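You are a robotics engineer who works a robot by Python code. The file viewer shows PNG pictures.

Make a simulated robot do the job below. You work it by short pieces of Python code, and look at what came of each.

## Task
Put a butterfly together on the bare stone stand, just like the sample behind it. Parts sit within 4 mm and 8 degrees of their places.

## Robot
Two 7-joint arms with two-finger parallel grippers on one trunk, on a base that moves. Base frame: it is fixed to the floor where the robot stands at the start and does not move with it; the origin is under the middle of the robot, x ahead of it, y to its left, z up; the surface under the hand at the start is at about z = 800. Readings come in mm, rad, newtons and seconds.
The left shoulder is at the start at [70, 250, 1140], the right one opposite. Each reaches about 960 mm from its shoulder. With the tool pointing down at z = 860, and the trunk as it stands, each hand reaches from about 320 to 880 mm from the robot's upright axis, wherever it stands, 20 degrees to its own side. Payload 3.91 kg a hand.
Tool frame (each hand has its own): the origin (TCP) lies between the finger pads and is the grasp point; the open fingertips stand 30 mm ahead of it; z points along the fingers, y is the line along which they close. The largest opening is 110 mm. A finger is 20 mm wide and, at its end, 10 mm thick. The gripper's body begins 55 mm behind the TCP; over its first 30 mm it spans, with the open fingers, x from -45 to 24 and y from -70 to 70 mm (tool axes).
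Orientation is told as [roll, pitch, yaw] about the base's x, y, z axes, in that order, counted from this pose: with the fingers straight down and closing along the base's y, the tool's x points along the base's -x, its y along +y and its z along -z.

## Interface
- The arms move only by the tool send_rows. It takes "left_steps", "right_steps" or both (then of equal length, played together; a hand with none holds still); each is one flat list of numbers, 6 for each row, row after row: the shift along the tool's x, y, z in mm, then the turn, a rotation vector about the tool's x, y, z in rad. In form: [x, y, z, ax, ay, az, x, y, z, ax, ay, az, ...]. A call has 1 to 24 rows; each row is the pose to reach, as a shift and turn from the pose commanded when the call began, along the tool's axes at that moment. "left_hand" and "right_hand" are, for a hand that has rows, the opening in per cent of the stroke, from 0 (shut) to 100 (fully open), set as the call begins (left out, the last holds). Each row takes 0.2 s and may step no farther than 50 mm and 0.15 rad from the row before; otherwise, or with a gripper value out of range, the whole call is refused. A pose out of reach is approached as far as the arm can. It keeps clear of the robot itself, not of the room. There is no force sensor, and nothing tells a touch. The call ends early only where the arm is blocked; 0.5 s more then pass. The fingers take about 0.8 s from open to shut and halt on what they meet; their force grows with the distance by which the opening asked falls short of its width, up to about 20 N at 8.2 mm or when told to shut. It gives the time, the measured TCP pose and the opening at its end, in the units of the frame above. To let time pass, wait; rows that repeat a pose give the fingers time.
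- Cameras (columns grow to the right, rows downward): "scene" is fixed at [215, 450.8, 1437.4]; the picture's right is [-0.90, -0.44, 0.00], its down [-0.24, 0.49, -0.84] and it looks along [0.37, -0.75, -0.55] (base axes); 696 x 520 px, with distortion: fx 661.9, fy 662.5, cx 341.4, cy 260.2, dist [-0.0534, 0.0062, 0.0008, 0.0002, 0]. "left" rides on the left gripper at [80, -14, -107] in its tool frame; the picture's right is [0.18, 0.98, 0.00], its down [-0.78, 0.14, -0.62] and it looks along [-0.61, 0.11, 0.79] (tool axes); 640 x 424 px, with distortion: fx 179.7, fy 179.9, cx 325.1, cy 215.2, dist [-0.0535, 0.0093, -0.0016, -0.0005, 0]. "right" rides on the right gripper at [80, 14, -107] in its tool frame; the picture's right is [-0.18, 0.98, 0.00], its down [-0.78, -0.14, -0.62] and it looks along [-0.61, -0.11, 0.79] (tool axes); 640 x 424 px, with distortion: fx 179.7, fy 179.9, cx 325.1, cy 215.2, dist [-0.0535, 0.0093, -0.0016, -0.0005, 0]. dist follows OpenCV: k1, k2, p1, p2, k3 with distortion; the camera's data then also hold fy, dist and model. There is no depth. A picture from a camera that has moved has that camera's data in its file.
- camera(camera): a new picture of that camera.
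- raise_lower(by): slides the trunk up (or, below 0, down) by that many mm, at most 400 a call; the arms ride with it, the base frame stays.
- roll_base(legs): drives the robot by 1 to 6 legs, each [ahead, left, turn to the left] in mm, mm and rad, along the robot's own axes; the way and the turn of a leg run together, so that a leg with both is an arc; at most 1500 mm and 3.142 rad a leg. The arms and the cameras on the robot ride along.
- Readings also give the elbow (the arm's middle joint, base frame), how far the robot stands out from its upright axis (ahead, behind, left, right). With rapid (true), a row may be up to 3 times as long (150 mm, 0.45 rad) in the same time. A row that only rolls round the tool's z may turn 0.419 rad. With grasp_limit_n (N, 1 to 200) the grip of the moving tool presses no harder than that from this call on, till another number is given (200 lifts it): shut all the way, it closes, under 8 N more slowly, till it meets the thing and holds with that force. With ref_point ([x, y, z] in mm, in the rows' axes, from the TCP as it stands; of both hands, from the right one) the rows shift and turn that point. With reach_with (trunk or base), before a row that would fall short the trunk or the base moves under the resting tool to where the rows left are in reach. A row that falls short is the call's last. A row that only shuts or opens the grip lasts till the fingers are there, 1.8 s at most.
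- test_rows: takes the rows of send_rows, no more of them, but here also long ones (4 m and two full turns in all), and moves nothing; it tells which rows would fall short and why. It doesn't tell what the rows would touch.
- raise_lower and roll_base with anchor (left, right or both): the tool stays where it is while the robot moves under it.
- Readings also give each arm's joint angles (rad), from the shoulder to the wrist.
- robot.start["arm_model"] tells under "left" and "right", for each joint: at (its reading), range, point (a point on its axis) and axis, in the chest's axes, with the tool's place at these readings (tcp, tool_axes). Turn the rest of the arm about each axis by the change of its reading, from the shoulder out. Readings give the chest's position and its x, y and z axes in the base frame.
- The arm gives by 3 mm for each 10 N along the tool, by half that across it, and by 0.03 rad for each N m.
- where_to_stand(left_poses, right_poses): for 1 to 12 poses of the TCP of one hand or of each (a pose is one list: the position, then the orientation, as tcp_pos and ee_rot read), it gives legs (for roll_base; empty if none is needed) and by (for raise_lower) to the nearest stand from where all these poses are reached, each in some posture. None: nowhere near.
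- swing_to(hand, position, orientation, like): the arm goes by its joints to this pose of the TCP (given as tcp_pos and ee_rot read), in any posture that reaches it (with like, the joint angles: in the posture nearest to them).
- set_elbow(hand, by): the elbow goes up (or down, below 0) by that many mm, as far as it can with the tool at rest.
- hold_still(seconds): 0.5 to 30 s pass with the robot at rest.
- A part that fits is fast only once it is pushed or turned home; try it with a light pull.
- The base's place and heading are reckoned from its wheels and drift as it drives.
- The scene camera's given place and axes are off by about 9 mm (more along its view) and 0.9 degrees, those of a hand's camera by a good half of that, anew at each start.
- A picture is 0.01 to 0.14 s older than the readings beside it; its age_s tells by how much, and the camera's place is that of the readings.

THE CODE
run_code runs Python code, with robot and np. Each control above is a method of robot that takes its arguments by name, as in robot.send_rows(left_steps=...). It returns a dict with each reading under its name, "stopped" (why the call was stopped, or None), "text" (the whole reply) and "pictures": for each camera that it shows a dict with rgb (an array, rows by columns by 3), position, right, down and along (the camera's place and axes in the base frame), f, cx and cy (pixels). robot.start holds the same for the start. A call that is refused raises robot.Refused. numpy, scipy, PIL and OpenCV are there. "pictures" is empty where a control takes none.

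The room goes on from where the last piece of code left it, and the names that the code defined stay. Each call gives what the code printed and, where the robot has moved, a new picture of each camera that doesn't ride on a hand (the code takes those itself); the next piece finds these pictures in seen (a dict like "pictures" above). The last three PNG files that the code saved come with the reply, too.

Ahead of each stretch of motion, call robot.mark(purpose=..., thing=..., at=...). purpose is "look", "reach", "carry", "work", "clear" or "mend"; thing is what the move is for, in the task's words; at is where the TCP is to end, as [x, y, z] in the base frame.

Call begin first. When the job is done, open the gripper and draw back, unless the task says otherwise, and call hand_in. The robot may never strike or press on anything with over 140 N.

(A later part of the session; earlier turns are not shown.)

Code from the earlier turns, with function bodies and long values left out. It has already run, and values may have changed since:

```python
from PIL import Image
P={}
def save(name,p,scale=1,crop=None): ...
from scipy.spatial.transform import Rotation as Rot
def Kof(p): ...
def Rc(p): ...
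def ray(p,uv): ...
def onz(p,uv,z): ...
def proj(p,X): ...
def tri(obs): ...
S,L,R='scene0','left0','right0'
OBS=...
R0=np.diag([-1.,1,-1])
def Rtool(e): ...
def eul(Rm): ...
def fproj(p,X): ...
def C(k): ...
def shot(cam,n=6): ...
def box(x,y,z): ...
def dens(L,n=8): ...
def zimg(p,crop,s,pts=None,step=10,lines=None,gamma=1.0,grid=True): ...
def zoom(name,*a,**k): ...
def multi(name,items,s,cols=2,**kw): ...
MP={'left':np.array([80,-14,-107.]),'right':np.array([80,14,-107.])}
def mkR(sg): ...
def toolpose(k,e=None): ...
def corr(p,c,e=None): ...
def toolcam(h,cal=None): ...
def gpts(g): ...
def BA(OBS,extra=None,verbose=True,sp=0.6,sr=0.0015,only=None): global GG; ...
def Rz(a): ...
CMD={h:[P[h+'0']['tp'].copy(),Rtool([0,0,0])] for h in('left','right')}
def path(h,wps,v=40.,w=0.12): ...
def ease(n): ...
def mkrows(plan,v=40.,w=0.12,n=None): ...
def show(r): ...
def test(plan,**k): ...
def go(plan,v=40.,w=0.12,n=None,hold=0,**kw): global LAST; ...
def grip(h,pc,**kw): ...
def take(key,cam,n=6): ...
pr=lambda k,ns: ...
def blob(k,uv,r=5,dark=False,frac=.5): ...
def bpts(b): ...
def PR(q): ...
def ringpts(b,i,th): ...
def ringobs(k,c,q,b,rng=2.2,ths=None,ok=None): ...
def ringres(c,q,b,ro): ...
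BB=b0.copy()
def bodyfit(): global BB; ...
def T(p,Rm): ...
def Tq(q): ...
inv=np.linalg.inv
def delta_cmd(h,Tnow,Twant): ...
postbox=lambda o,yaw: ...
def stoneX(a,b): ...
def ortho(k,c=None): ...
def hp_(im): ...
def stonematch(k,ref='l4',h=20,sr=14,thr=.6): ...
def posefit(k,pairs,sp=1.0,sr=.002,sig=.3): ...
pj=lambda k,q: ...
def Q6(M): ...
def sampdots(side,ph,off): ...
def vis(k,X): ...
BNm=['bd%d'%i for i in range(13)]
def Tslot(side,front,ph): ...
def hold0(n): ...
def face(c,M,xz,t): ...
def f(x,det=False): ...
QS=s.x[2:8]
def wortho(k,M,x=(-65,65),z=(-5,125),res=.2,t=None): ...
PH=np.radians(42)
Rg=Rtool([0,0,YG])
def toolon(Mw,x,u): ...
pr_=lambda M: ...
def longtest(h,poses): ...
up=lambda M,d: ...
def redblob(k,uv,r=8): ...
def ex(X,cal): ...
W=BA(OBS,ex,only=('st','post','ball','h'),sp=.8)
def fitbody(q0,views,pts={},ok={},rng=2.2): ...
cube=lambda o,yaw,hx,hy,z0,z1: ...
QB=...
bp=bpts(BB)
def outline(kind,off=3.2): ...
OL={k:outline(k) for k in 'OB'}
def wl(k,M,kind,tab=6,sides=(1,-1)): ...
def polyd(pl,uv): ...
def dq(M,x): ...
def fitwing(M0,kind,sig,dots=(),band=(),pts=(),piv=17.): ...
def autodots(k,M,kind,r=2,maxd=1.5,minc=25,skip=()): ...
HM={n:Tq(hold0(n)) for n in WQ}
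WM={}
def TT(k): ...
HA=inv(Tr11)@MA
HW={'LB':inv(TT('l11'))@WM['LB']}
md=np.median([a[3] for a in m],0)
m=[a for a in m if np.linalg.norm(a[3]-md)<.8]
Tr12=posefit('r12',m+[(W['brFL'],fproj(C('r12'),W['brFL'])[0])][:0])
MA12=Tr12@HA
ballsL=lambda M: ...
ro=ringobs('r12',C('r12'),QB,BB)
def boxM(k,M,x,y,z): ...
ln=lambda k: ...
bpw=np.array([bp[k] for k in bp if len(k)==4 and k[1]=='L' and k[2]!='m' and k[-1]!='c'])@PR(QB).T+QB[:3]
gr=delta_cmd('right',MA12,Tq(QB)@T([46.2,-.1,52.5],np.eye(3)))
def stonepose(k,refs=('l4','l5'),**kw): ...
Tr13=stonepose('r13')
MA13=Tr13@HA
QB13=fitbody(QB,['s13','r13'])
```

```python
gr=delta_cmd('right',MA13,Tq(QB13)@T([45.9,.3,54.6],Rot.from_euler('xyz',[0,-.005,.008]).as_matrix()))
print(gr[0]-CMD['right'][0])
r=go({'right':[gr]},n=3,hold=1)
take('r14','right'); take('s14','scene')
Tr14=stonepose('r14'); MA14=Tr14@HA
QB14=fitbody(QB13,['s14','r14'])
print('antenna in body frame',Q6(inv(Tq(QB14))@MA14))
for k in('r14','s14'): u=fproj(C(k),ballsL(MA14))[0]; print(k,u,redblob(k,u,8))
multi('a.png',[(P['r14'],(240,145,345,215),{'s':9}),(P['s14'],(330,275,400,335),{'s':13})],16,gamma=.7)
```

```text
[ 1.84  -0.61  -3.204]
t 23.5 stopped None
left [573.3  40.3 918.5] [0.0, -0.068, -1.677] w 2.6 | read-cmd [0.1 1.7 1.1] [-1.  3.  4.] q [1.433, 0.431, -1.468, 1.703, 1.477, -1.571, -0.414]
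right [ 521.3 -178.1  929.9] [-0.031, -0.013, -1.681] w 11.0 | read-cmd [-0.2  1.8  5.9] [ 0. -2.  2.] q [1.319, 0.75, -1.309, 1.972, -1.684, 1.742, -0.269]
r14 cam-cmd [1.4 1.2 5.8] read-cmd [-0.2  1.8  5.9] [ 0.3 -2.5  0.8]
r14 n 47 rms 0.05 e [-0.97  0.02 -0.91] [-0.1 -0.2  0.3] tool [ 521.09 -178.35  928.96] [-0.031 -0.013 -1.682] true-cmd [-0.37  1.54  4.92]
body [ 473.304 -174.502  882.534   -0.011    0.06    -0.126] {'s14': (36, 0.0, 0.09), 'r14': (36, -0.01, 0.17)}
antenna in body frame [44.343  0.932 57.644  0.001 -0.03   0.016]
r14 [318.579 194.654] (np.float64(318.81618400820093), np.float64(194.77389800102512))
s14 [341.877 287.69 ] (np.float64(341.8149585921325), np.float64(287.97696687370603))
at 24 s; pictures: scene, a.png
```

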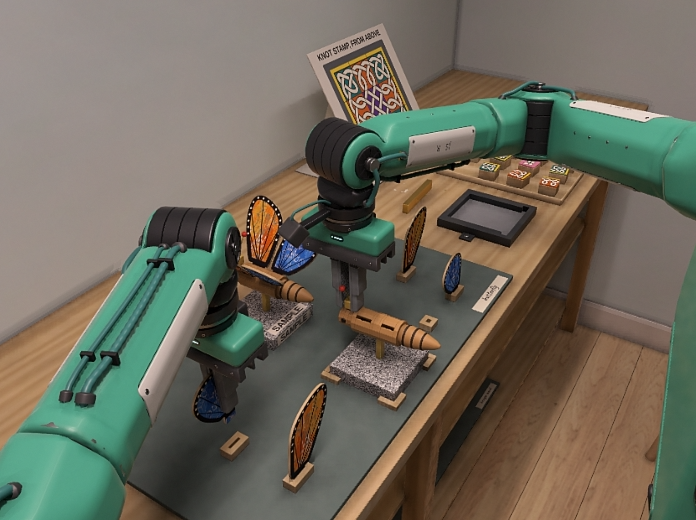

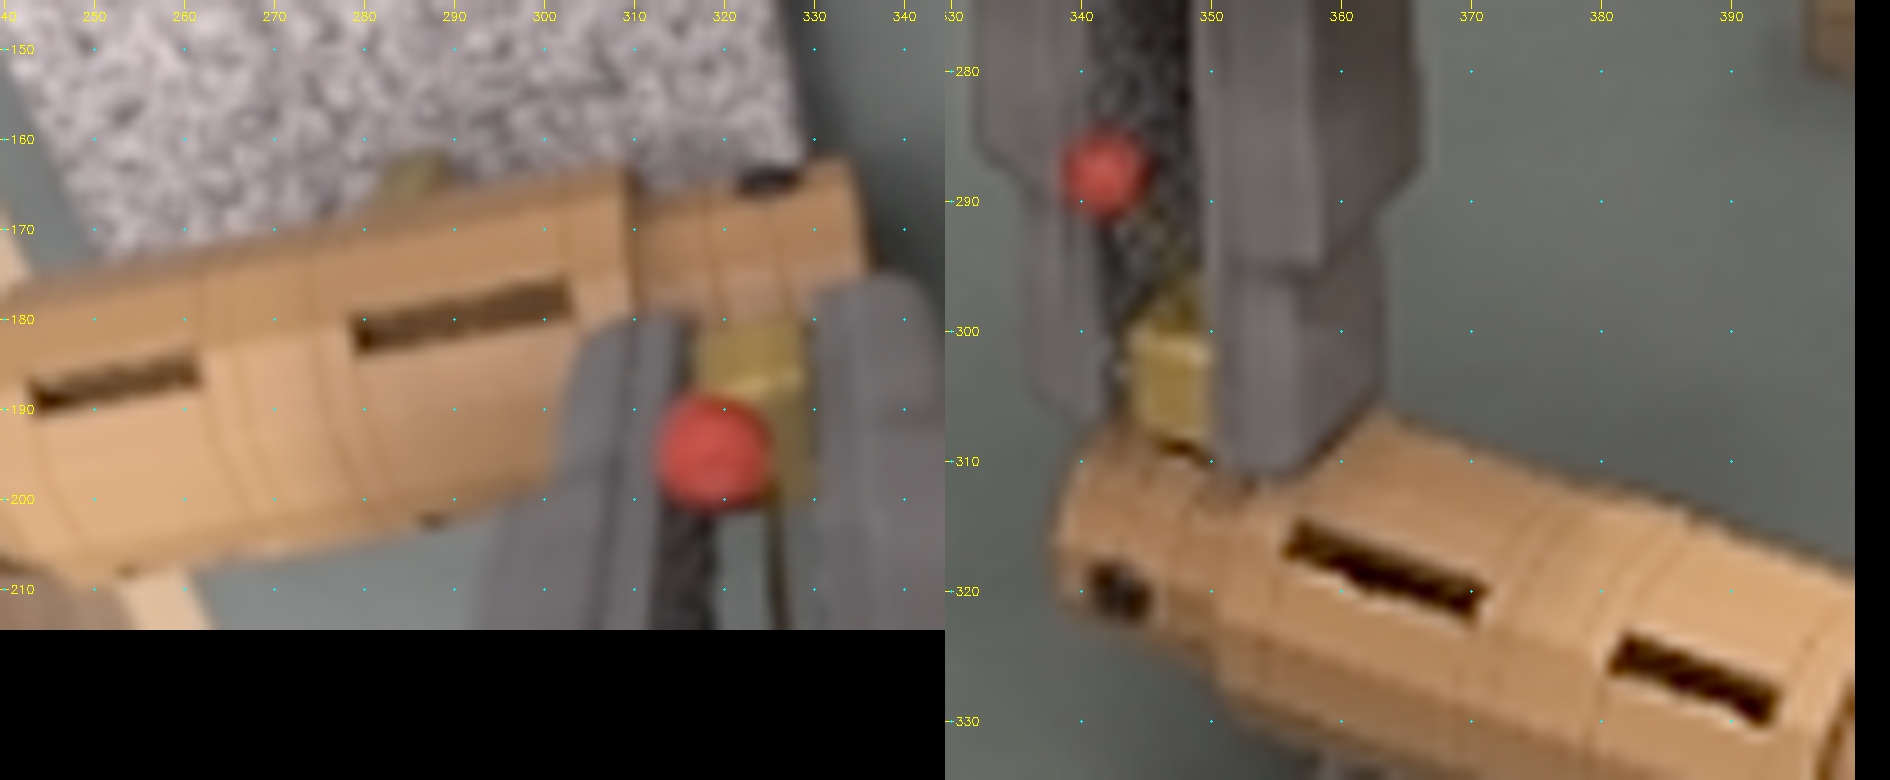

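```python
bpL=lambda q:np.array([bp[k] for k in bp if (len(k)==4 and k[1]=='L' and k[2]!='m' and k[-1]!='c') or k=='eL'])@PR(q).T+q[:3]
fing=lambda k,Tt,w:boxM(k,Tt,(-9.5,9.5),(w/2,w/2+10),(10,30))+boxM(k,Tt,(-9.5,9.5),(-w/2-10,-w/2),(10,30))
multi('a.png',[(P['s14'],(332,295,382,330),{'pts':vis('s14',bpL(QB14))}),(P['s14'],(332,295,382,330),{'lines':fing('s14',Tr14,11)}),(P['r14'],(275,155,340,200),{'s':14,'pts':vis('r14',bpL(QB14))}),(P['r12'],(505,115,625,190),{'s':8})],19,gamma=.7)
Bi=inv(Tq(QB14))@Tr14
for X in([0,-15.5,30],[0,-5.5,30],[0,5.5,30]): print((Bi@np.r_[X,1])[:3])
```

```text
[30.423  1.343 18.782]
[40.418  1.476 19.074]
[51.412  1.622 19.395]
at 24 s; pictures: a.png
```

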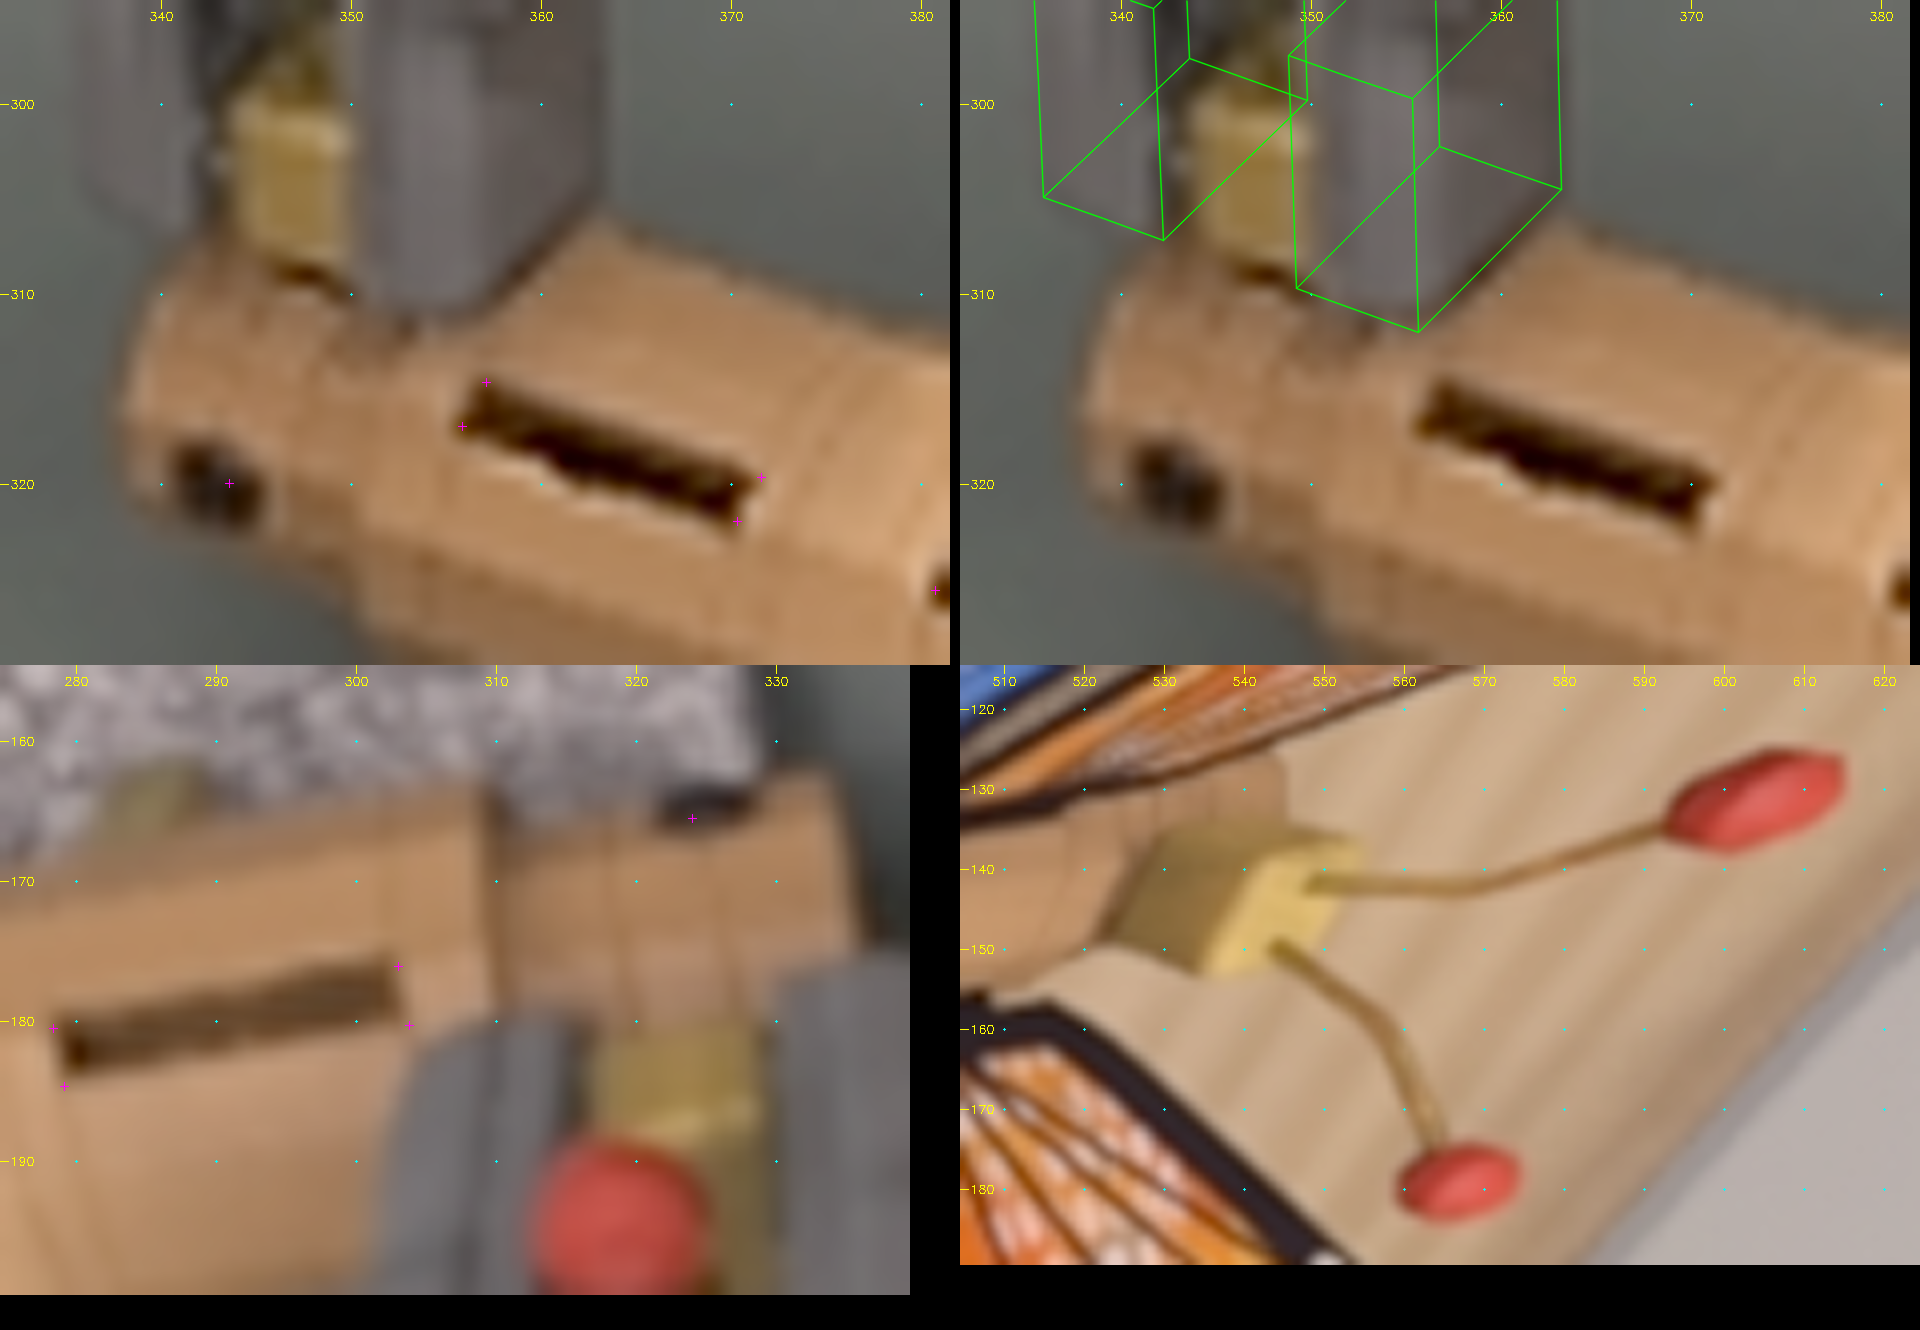

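```python
robot.mark(purpose='clear',thing='antennae',at=[518,-179,985])
OFFR=Tr12[:3,3]-P['r12']['cmd'][0]
Tw=Tq(np.array([472.9,-174.1,882.9,-.011,.003,-.115]))@T([46.1,.3,57.0],np.eye(3))@inv(HA)
r=go({'right':[(Tw[:3,3]-OFFR,Tw[:3,:3])]},n=2)
r=grip('right',24)
take('r15','right'); take('s15','scene')
Tr15=stonepose('r15')
QB15=fitbody(QB,['s15','r15'])
obs=[(C(k),redblob(k,fproj(C(k),ballsL(Tr15@HA))[0],8)) for k in('r15','s15')]
X,e=tri(obs); print('left ball in body frame',(X-QB15[:3])@PR(QB15),e)
multi('a.png',[(P['r15'],(270,150,355,245),{'s':9}),(P['s15'],(330,265,400,335),{'s':13})],16,gamma=.7)
```

```text
t 24.2 stopped None
left [573.2  39.7 918.6] [0.0, -0.068, -1.677] w 2.6 | read-cmd [-0.   1.1  1.2] [-1.  3.  4.] q [1.435, 0.431, -1.466, 1.705, 1.477, -1.571, -0.414]
right [ 518.4 -178.2  930.9] [-0.001, -0.013, -1.691] w 10.9 | read-cmd [-2.1  1.3  0.3] [ 2. -3. -3.] q [1.323, 0.757, -1.309, 1.998, -1.707, 1.737, -0.244]
t 24.8 stopped None
left [573.2  40.  918.7] [0.0, -0.068, -1.677] w 2.6 | read-cmd [-0.   1.4  1.3] [-1.  3.  4.] q [1.435, 0.431, -1.466, 1.703, 1.477, -1.571, -0.414]
right [ 518.3 -178.1  930.8] [-0.01, -0.019, -1.691] w 26.0 | read-cmd [-2.2  1.4  0.2] [-3.  7. -3.] q [1.323, 0.754, -1.309, 1.993, -1.7, 1.744, -0.244]
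r15 cam-cmd [0.  0.5 1. ] read-cmd [-2.2  1.4  0.2] [-0.5  3.9 -3. ]
r15 n 47 rms 0.05 e [-1.03  0.43  0.06] [0.1 0.2 0.1] tool [ 518.4  -178.12  931.28] [-0.008 -0.017 -1.691] true-cmd [-2.14  1.39  0.67]
body [ 472.745 -174.183  882.654   -0.011    0.008   -0.121] {'s15': (36, -0.0, 0.1), 'r15': (34, -0.01, 0.18)}
left ball in body frame [45.501 18.685 55.827] [0.3, 0.3]
at 25 s; pictures: scene, a.png
```

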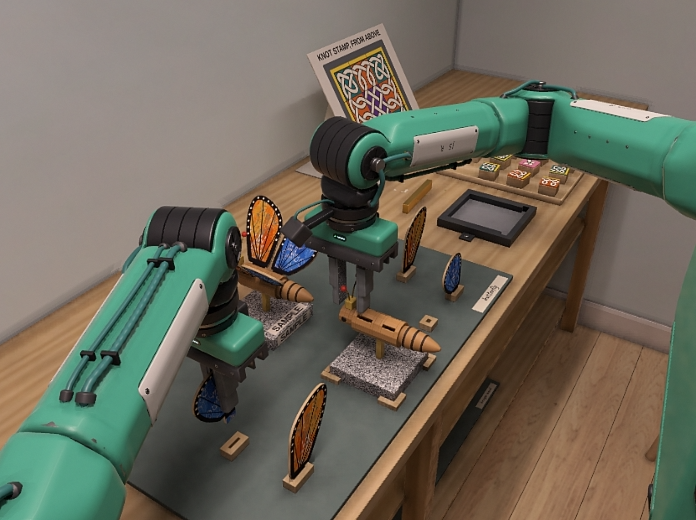

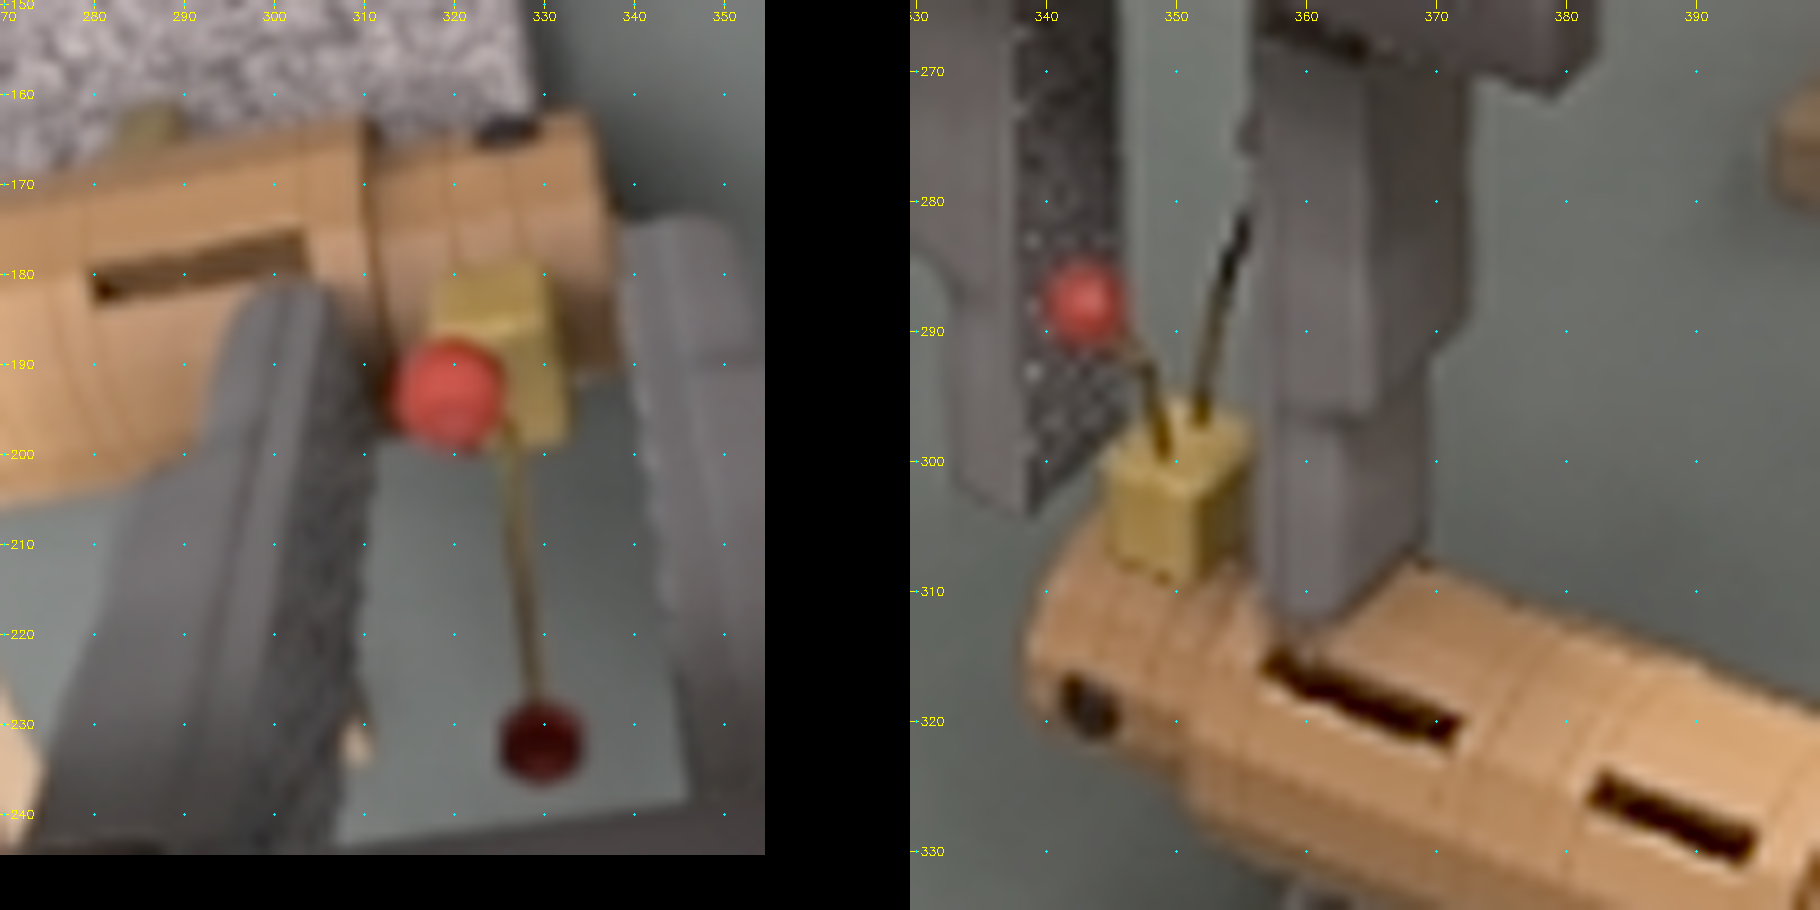

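```python
M12=TT('l12')@HW['LB']
multi('a.png',[(P['l12'],(305,135,355,245),{'pts':vis('l12',np.array([W['hLB_NL'],W['hLB_NR']]))}),(P['l12'],(305,135,355,245),{'lines':wl('l12',M12,'B',5)}),(P['s12'],(188,365,242,428),{'s':14,'lines':wl('s12',M12,'B',5)})],10,cols=3,gamma=.7) if 0 else None
multi('a.png',[(P['l12'],(305,135,355,245),{'pts':vis('l12',np.array([W['hLB_NL'],W['hLB_NR']]))}),(P['l12'],(305,135,355,245),{'lines':wl('l12',M12,'B',5)})],11,gamma=.7)
multi('b.png',[(P['s12'],(188,365,242,428)),(P['s12'],(188,365,242,428),{'lines':wl('s12',M12,'B',5)})],16,gamma=.7)
```

```text
at 25 s; pictures: a.png, b.png
```

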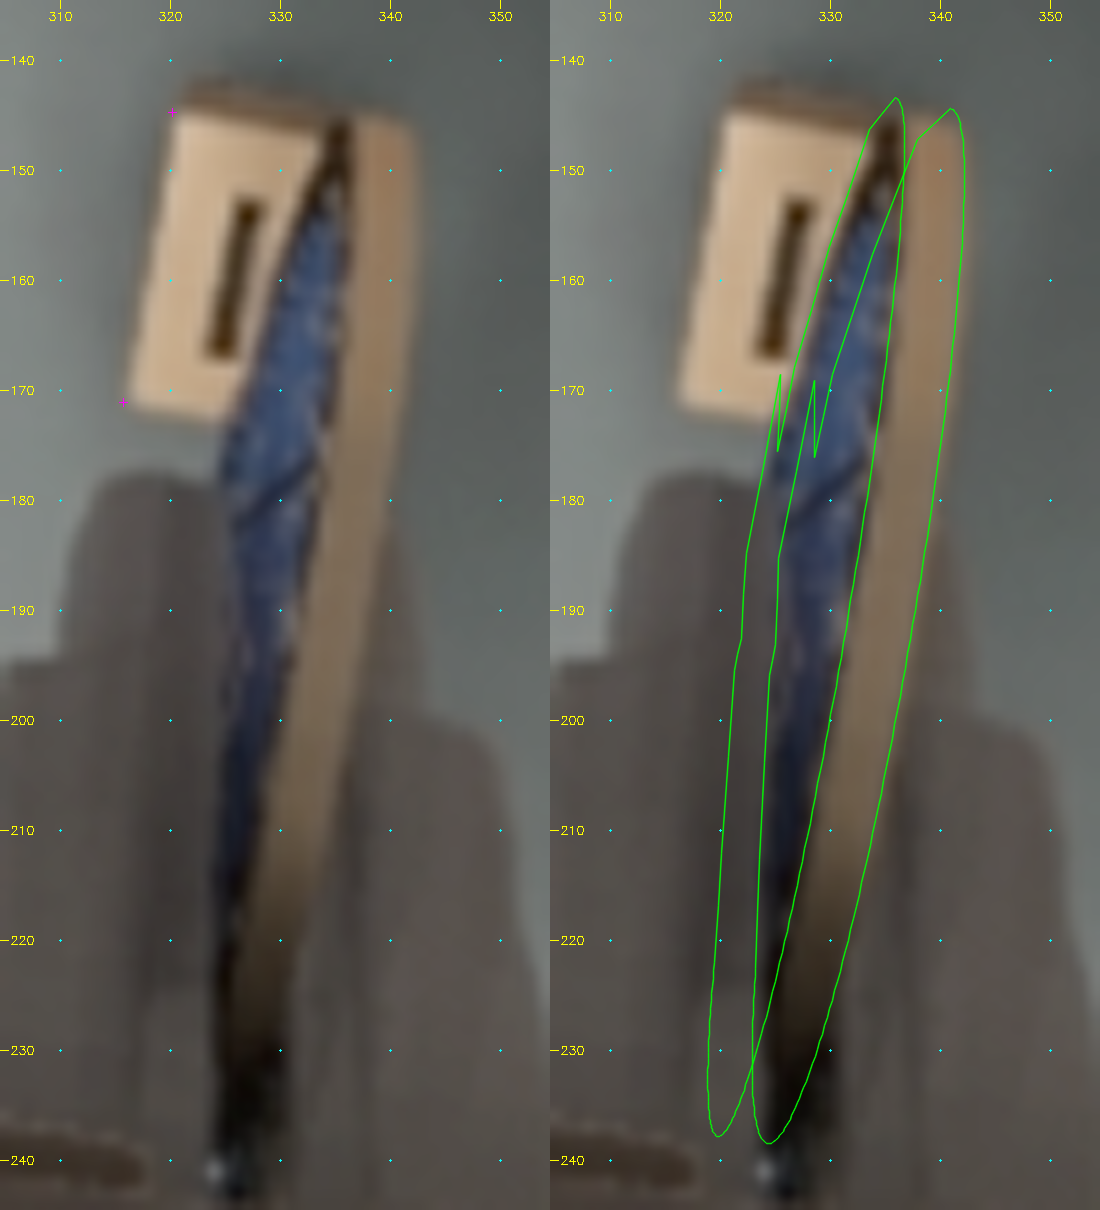

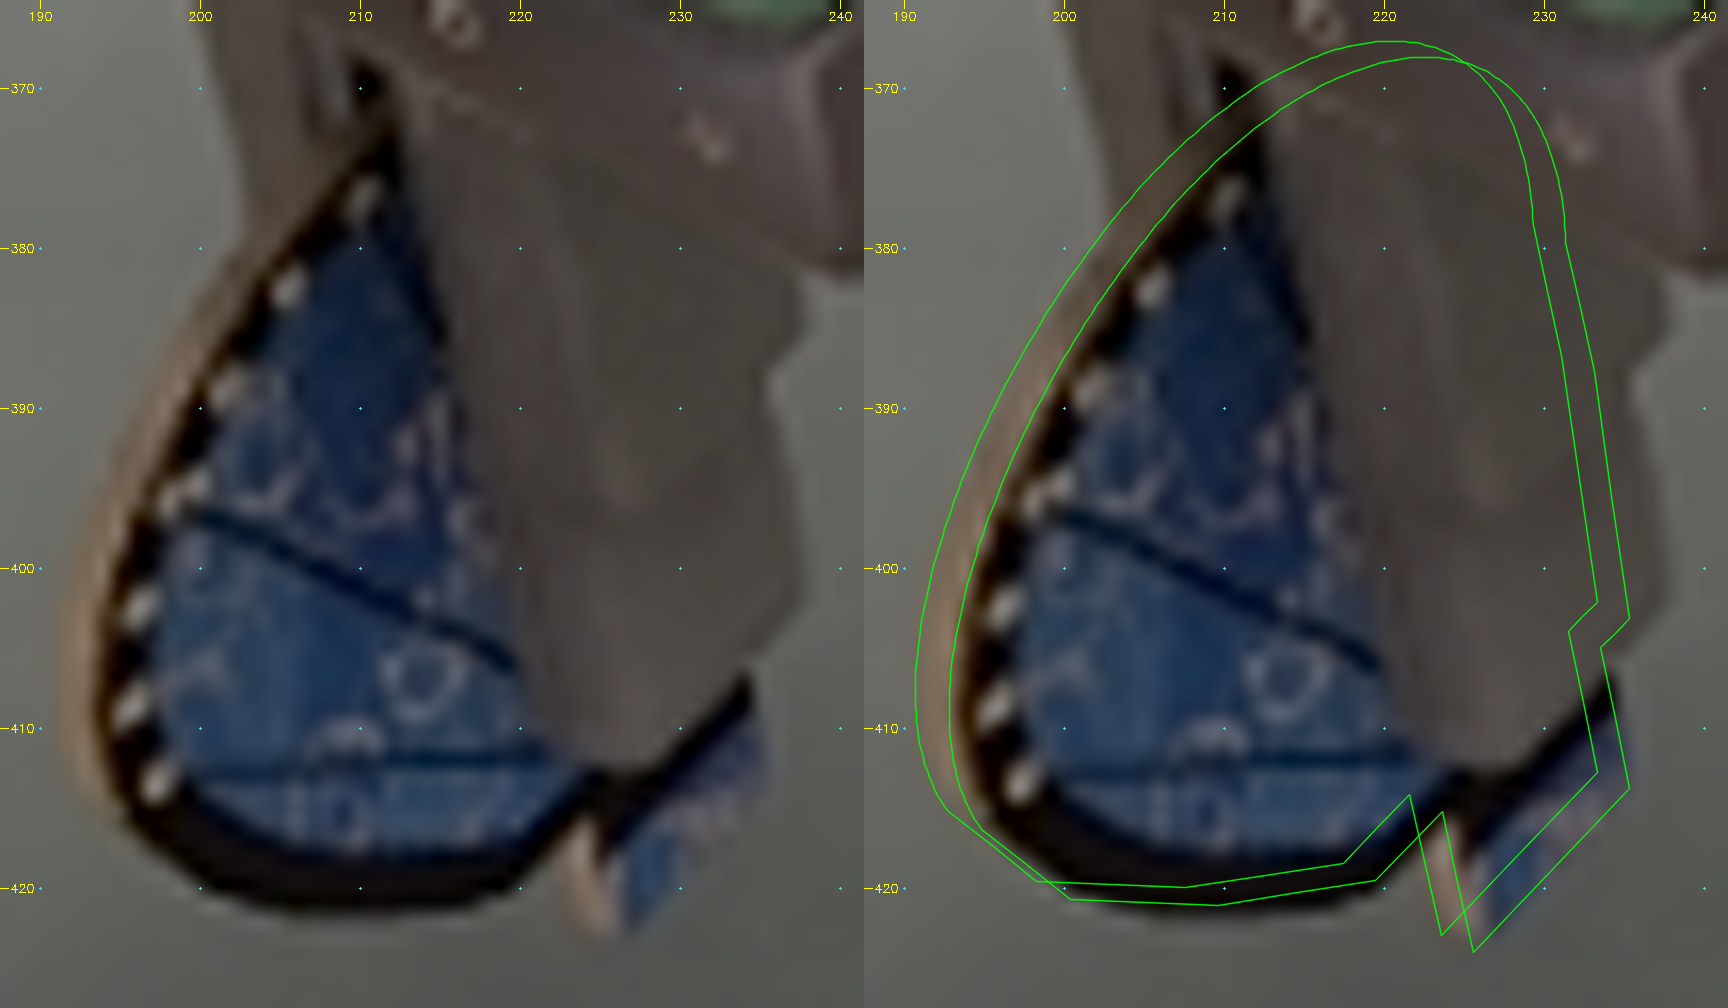

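```python
Tl12=posefit('l12',[(W['hLB_NL'],(320.2,144.5)),(W['hLB_NR'],(315.8,171.5)),(W['hLO_NL'],fproj(C('l12'),W['hLO_NL'])[0])][:2])
M12=Tl12@HW['LB']
d12=autodots('s12',M12,'B',skip=BNm[:6]+['bd9'],minc=15); print([(n,b.round(1)) for _,n,b in d12])
M12=fitwing(M12,'B',np.array([.8,.5,.8,.004,.02,.004]),d12,[('l12',uv) for uv in[(339.3,150),(339.2,160),(337.8,170),(336.4,180),(334.8,190),(333,200),(331,210),(329.2,218)]],piv=50)
print('in hand',Q6(R0T@inv(Tl12)@M12) if 'R0T' in globals() else Q6(T([0,0,0],R0)@inv(Tl12)@M12), Q6(T([0,0,0],R0)@HW['LB']))
Image.fromarray(np.hstack([wortho('s12',M12,(-55,25),(-5,95),.1),wortho(S,WM['LB'],(-55,25),(-5,95),.1)])).save('a.png')
```

```text
l12 n 2 rms 0.14 e [-0.09 -0.07 -0.27] [ 0.1  0.  -0.1] tool [572.1   40.07 918.1 ] [-0.    -0.067 -1.676] true-cmd [-1.11  1.47  0.7 ]
[('bd6', array([210.1, 377.1])), ('bd7', array([205.5, 382.7])), ('bd8', array([201.9, 389. ])), ('bd11', array([195.9, 408.5])), ('bd12', array([197.3, 413.4]))]
dx [ 0.95   0.112 -0.524  0.001  0.01  -0.002] sd [0.441 0.213 0.514 0.004 0.013 0.004] | dots 5 0.12 0.32 band [-0.   0.4  0.1  0.   0.  -0.  -0.1 -0.1] pts []
in hand [  2.182  -0.155 -62.21    0.002   0.011  -0.002] [  1.746  -0.3   -61.689   0.001   0.001  -0.   ]
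at 25 s; pictures: a.png
```

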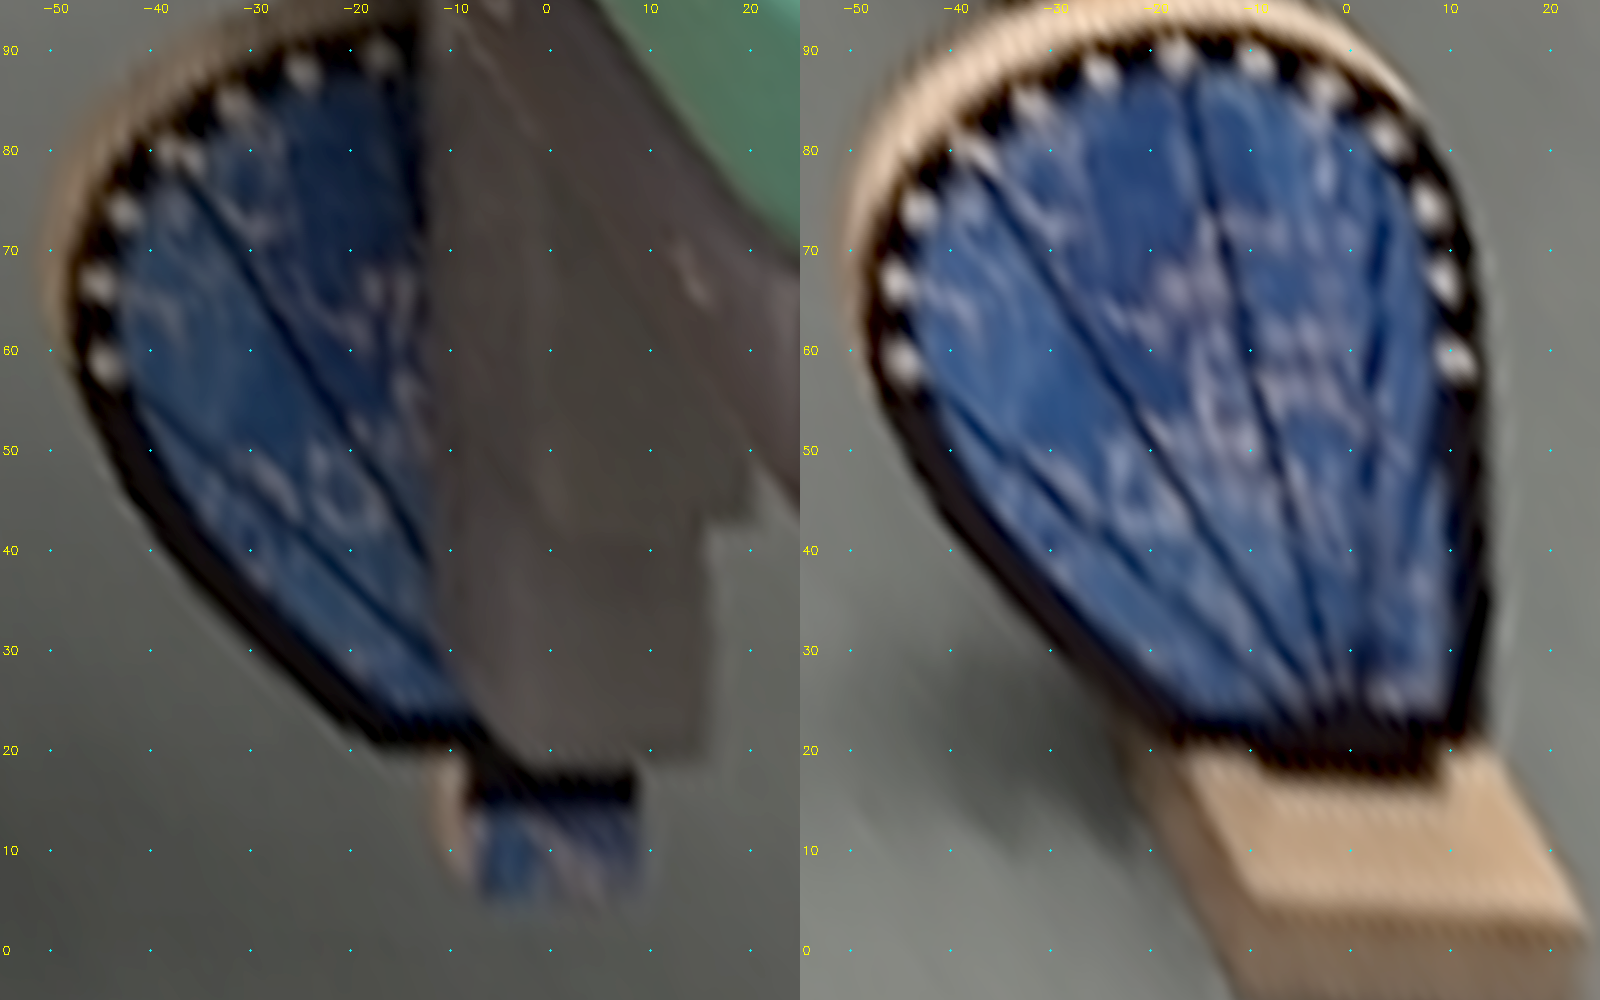

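```python
HW['LB']=inv(Tl12)@M12@T([.3,0,0],np.eye(3))
QB=QB15.copy()
from scipy.spatial import cKDTree
def wpts(M,kind):
    o=dens(np.vstack([OL[kind],[[-9,5],[9,5]],OL[kind][:1]]),3); c=np.array([0,55.]); o=np.vstack([c+(o-c)*s for s in(1,.8,.6,.4,.2)]); return np.c_[o[:,0],np.zeros(len(o)),o[:,1]]@M[:3,:3].T+M[:3,3]
def bodypts(q):
    o=[[x,r*np.sin(t),r*np.cos(t)] for x in np.arange(-88,58,3) for r in[np.interp(x,[-88,-65,-35,-33,36,37,57],[2,11,14,17.8,17.8,14,14])] for t in np.arange(0,6.28,.3)]
    o+=[[46+a,s*(2+16*u),28+28*u+b] for s in(1,-1) for u in np.linspace(0,1,8) for a,b in((-4,0),(4,0),(0,4))]
    return np.array(o)@PR(q).T+q[:3]
WM['RB']=HM['RB']@T([0,0,2],np.eye(3))@T([0,0,17],Rot.from_euler('y',-.064).as_matrix())@T([0,0,-17],np.eye(3))
WM['RO']=HM['RO']@T([0,0,2],np.eye(3))@T([0,0,17],Rot.from_euler('y',.064).as_matrix())@T([0,0,-17],np.eye(3))
OB={'sample':np.vstack([bodypts(QS)]+[wpts(Tq(QS)@Tslot(s,f,PH),'O' if f else 'B') for s in(1,-1) for f in(0,1)]),'body':bodypts(QB)}
for n in('LO','RB','RO'): OB[n]=wpts(WM[n],n[1])
def gboxes(h,w):
    cy=MP[h][1]
    return [((-10,10),(w/2,w/2+10),(10,30)),((-10,10),(-w/2-10,-w/2),(10,30)),((-10,10),(w/2,w/2+16),(-55,10)),((-10,10),(-w/2-16,-w/2),(-55,10)),((-45,24),(-66,66),(-110,-55)),((-45,45),(-45,45),(-240,-110)),((30,110),(cy-22,cy+22),(-150,-95))]
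def clear(plan,w,held={},skip={},**k):
    rows=mkrows(plan,**k)
    for h,q in rows.items():
        q=np.vstack([np.zeros(6),q]); q=dens(q,3); best={}
        for i,x in enumerate(q):
            M=T(*CMD[h])@T(x[:3],Rot.from_rotvec(x[3:]).as_matrix())
            for n,X in OB.items():
                if n in skip.get(h,()): continue
                Y=(X-M[:3,3])@M[:3,:3]
                d=min(np.linalg.norm(np.maximum(np.maximum(np.array(b)[:,0]-Y,Y-np.array(b)[:,1]),0),axis=1).min() for b in gboxes(h,w[h]))
                if d<best.get(n,(99,))[0]: best[n]=(round(float(d)),i//3)
                if h in held:
                    d=cKDTree(Y).query(wpts(HW[held[h]],held[h][1]))[0].min()
                    if d<best.get('w-'+n,(99,))[0]: best['w-'+n]=(round(float(d)),i//3)
        print(h,len(rows[h]),best)
def wingat(n,d,q=None,dx=0,dy=0): return Tq(QB if q is None else q)@Tslot(1 if n[0]=='L' else -1,n[1]=='O',PH)@T([dx,dy,d],np.eye(3))
OFF={'left':np.array([-1.6,1.,.8]),'right':np.array([-1.1,1.4,.6])}
def cmdfor(h,Tt): return Tt[:3,3]-OFF[h],Tt[:3,:3]
E=lambda r,p,y:Rtool(np.radians([r,p,y]))
hov=cmdfor('left',wingat('LB',19)@inv(HW['LB'])); pre=cmdfor('left',wingat('LB',50)@inv(HW['LB'])); print(hov[0],eul(hov[1]))
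p,Rm=CMD['right']; g=toolon(WM['RB'],-2,62)
plan={'left':[([565,25,965],E(-4,-3,-85)),([525,-30,1000],E(-20,0,-50)),([478,-78,988],E(-37,0,-18)),pre,hov],
'right':[(p+[0,0,25],Rm),(p+[0,-2,62],Rg),([478,-280,1010],Rg),([440,-365,985],g[:3,:3]),cmdfor('right',toolon(WM['RB'],-2,62+72))]}
clear(plan,{'left':3,'right':26},{'left':'LB'},w_=0) if 0 else clear(plan,{'left':3,'right':26},{'left':'LB'})
test(plan)
```

```text
[ 460.512 -117.92   941.589] [-0.746  0.001 -0.113]
left 17 {'LO': (28, 16), 'w-LO': (49, 8), 'w-body': (6, 16), 'body': (32, 16)}
right 17 {'sample': (40, 0), 'body': (0, 0), 'RB': (16, 16), 'RO': (63, 16)}
{'left': 17, 'right': 17}
every row is in reach
at 25 s; pictures: scene
```

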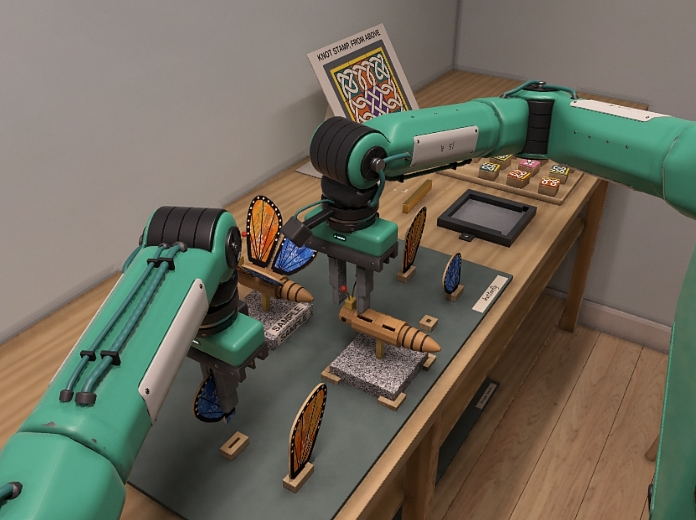

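```python
robot.mark(purpose='carry',thing='left hind wing',at=[459,-131,928])
r=go(plan,hold=1)
take('l16','left'); take('r16','right'); take('s16','scene')
save('a.png',P['l16'],2); save('b.png',P['r16'],2)
```

```text
t 28.8 stopped None
left [ 459.3 -116.7  941.1] [-0.748, 0.002, -0.119] w 2.6 | read-cmd [-1.2  1.2 -0.5] [-2.  1. -6.] q [1.241, 0.368, -1.365, 1.937, 1.449, -1.018, 1.368]
right [ 435.  -375.3  938.3] [0.0, -0.062, -1.674] w 26.0 | read-cmd [-1.6  0.   1.1] [ 2. -0.  3.] q [1.299, 1.33, -1.297, 2.22, -1.655, 1.667, -0.59]
l16 cam-cmd [-2.1  2.  -0.3] read-cmd [-1.2  1.2 -0.5] [-0.5  2.3 -4. ]
r16 cam-cmd [0.2 1.8 2.2] read-cmd [-1.6  0.   1.1] [ 2.9 -0.5  1.6]
at 29 s; pictures: scene, a.png, b.png
```

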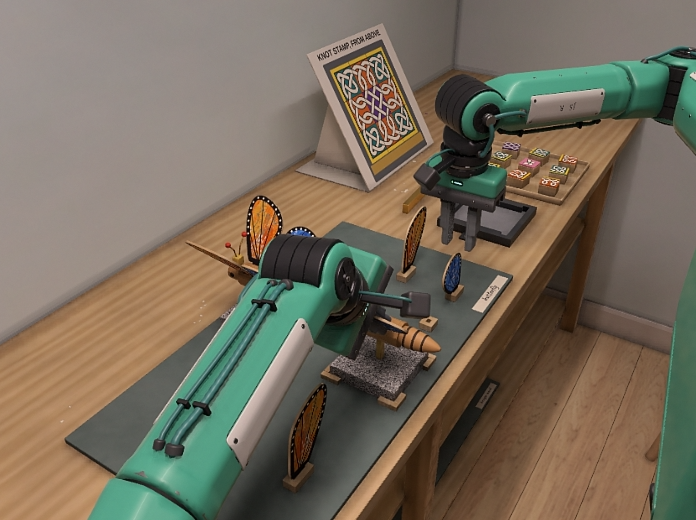

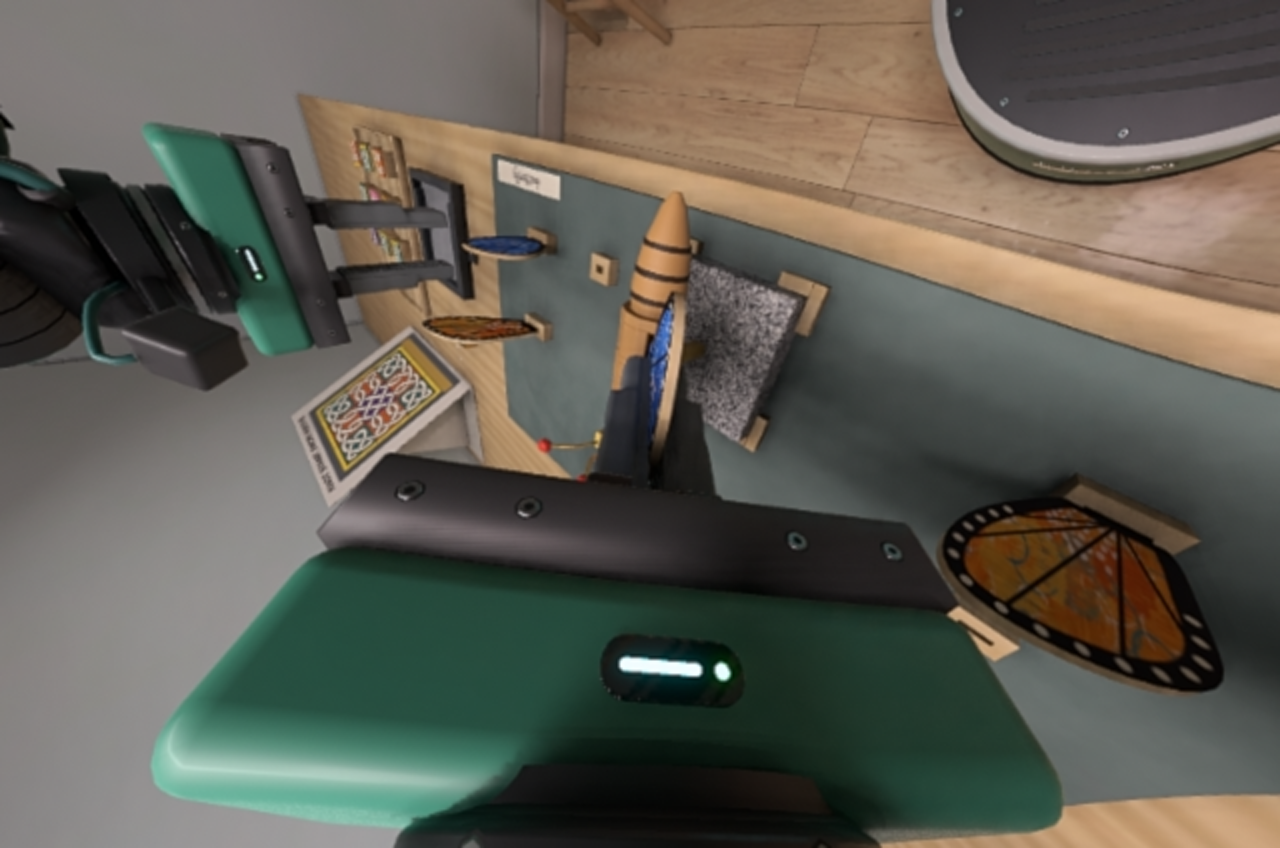

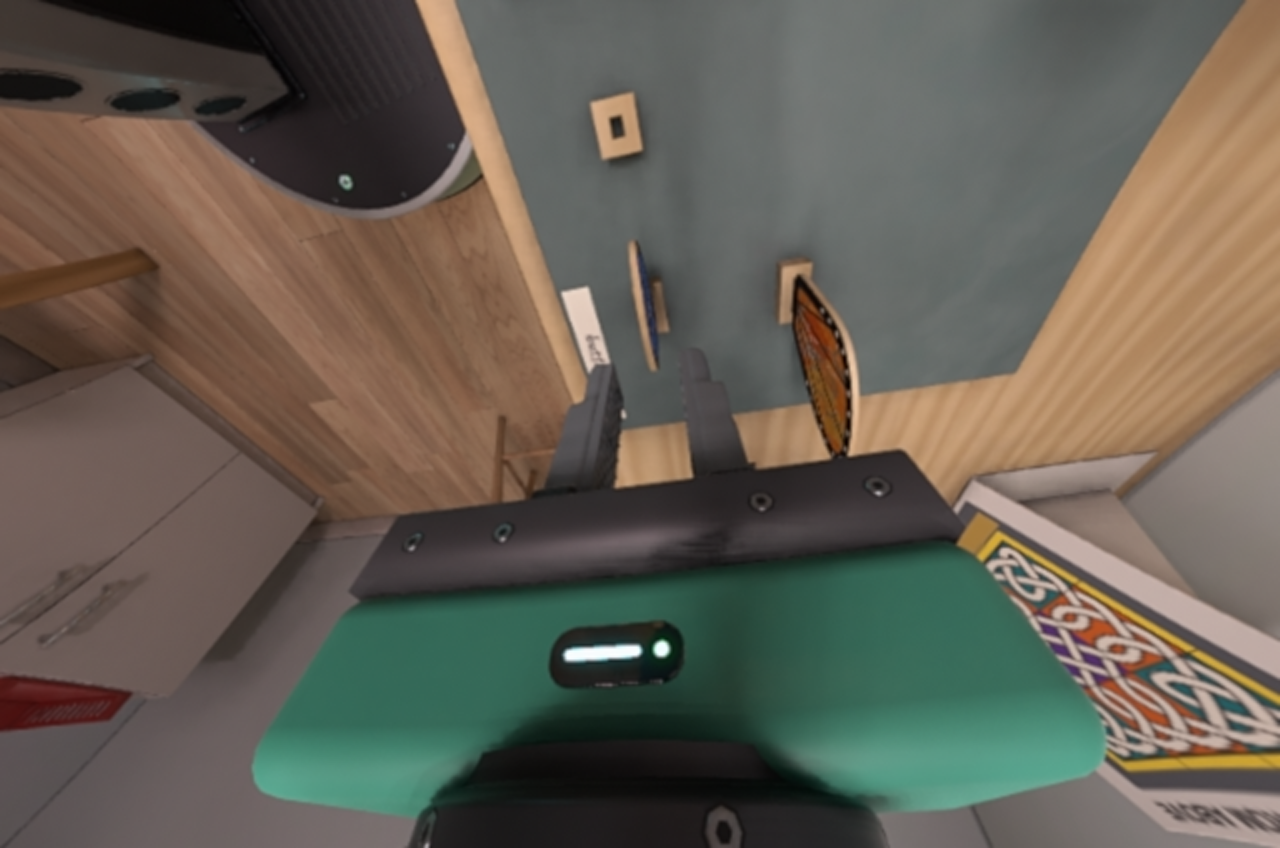

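```python
Tl16=stonepose('l16',('l4','l5','r12'))
M16=Tl16@HW['LB']
QB16=fitbody(QB,['s16','l16'],ok={'l16':lambda u:u[1]<143 or u[0]<328})
print('wing in slot frame',Q6(inv(wingat('LB',0,QB16))@M16),Q6(inv(wingat('LB',0,QB))@M16))
def slotl(k,n,q):
    M=wingat(n,0,q); h=11.15 if n[1]=='O' else 9.1
    return [fproj(C(k),dens(np.array([[-h,-2.1,17.1],[h,-2.1,17.1],[h,2.1,17.1],[-h,2.1,17.1],[-h,-2.1,17.1]]),3)@M[:3,:3].T+M[:3,3])]
def tabl(k,M,kind):
    h=10.6 if kind=='O' else 8.55
    return [fproj(C(k),np.array([[-h,s,20],[-h,s,9],[-h+.8,s,4.7],[h-.8,s,4.7],[h,s,9],[h,s,20]])@M[:3,:3].T+M[:3,3]) for s in(1.5,-1.5)]
multi('a.png',[(P['l16'],(305,135,350,195)),(P['l16'],(305,135,350,195),{'lines':slotl('l16','LB',QB16)+tabl('l16',M16,'B')})],20,gamma=.7)
```

```text
l16 n 114 rms 0.04 e [0.03 0.46 0.42] [-0.4 -0.5  0.9] tool [ 458.87 -115.85  941.59] [-0.747  0.003 -0.116] true-cmd [-1.64  2.07  0.  ]
body [ 473.191 -174.947  882.275   -0.011   -0.001   -0.118] {'s16': (36, -0.04, 0.19), 'l16': (29, 0.03, 0.09)}
wing in slot frame [-0.732  1.449 20.045 -0.001  0.013  0.002] [-0.376  1.252 19.116 -0.001  0.003 -0.001]
at 29 s; pictures: a.png
```

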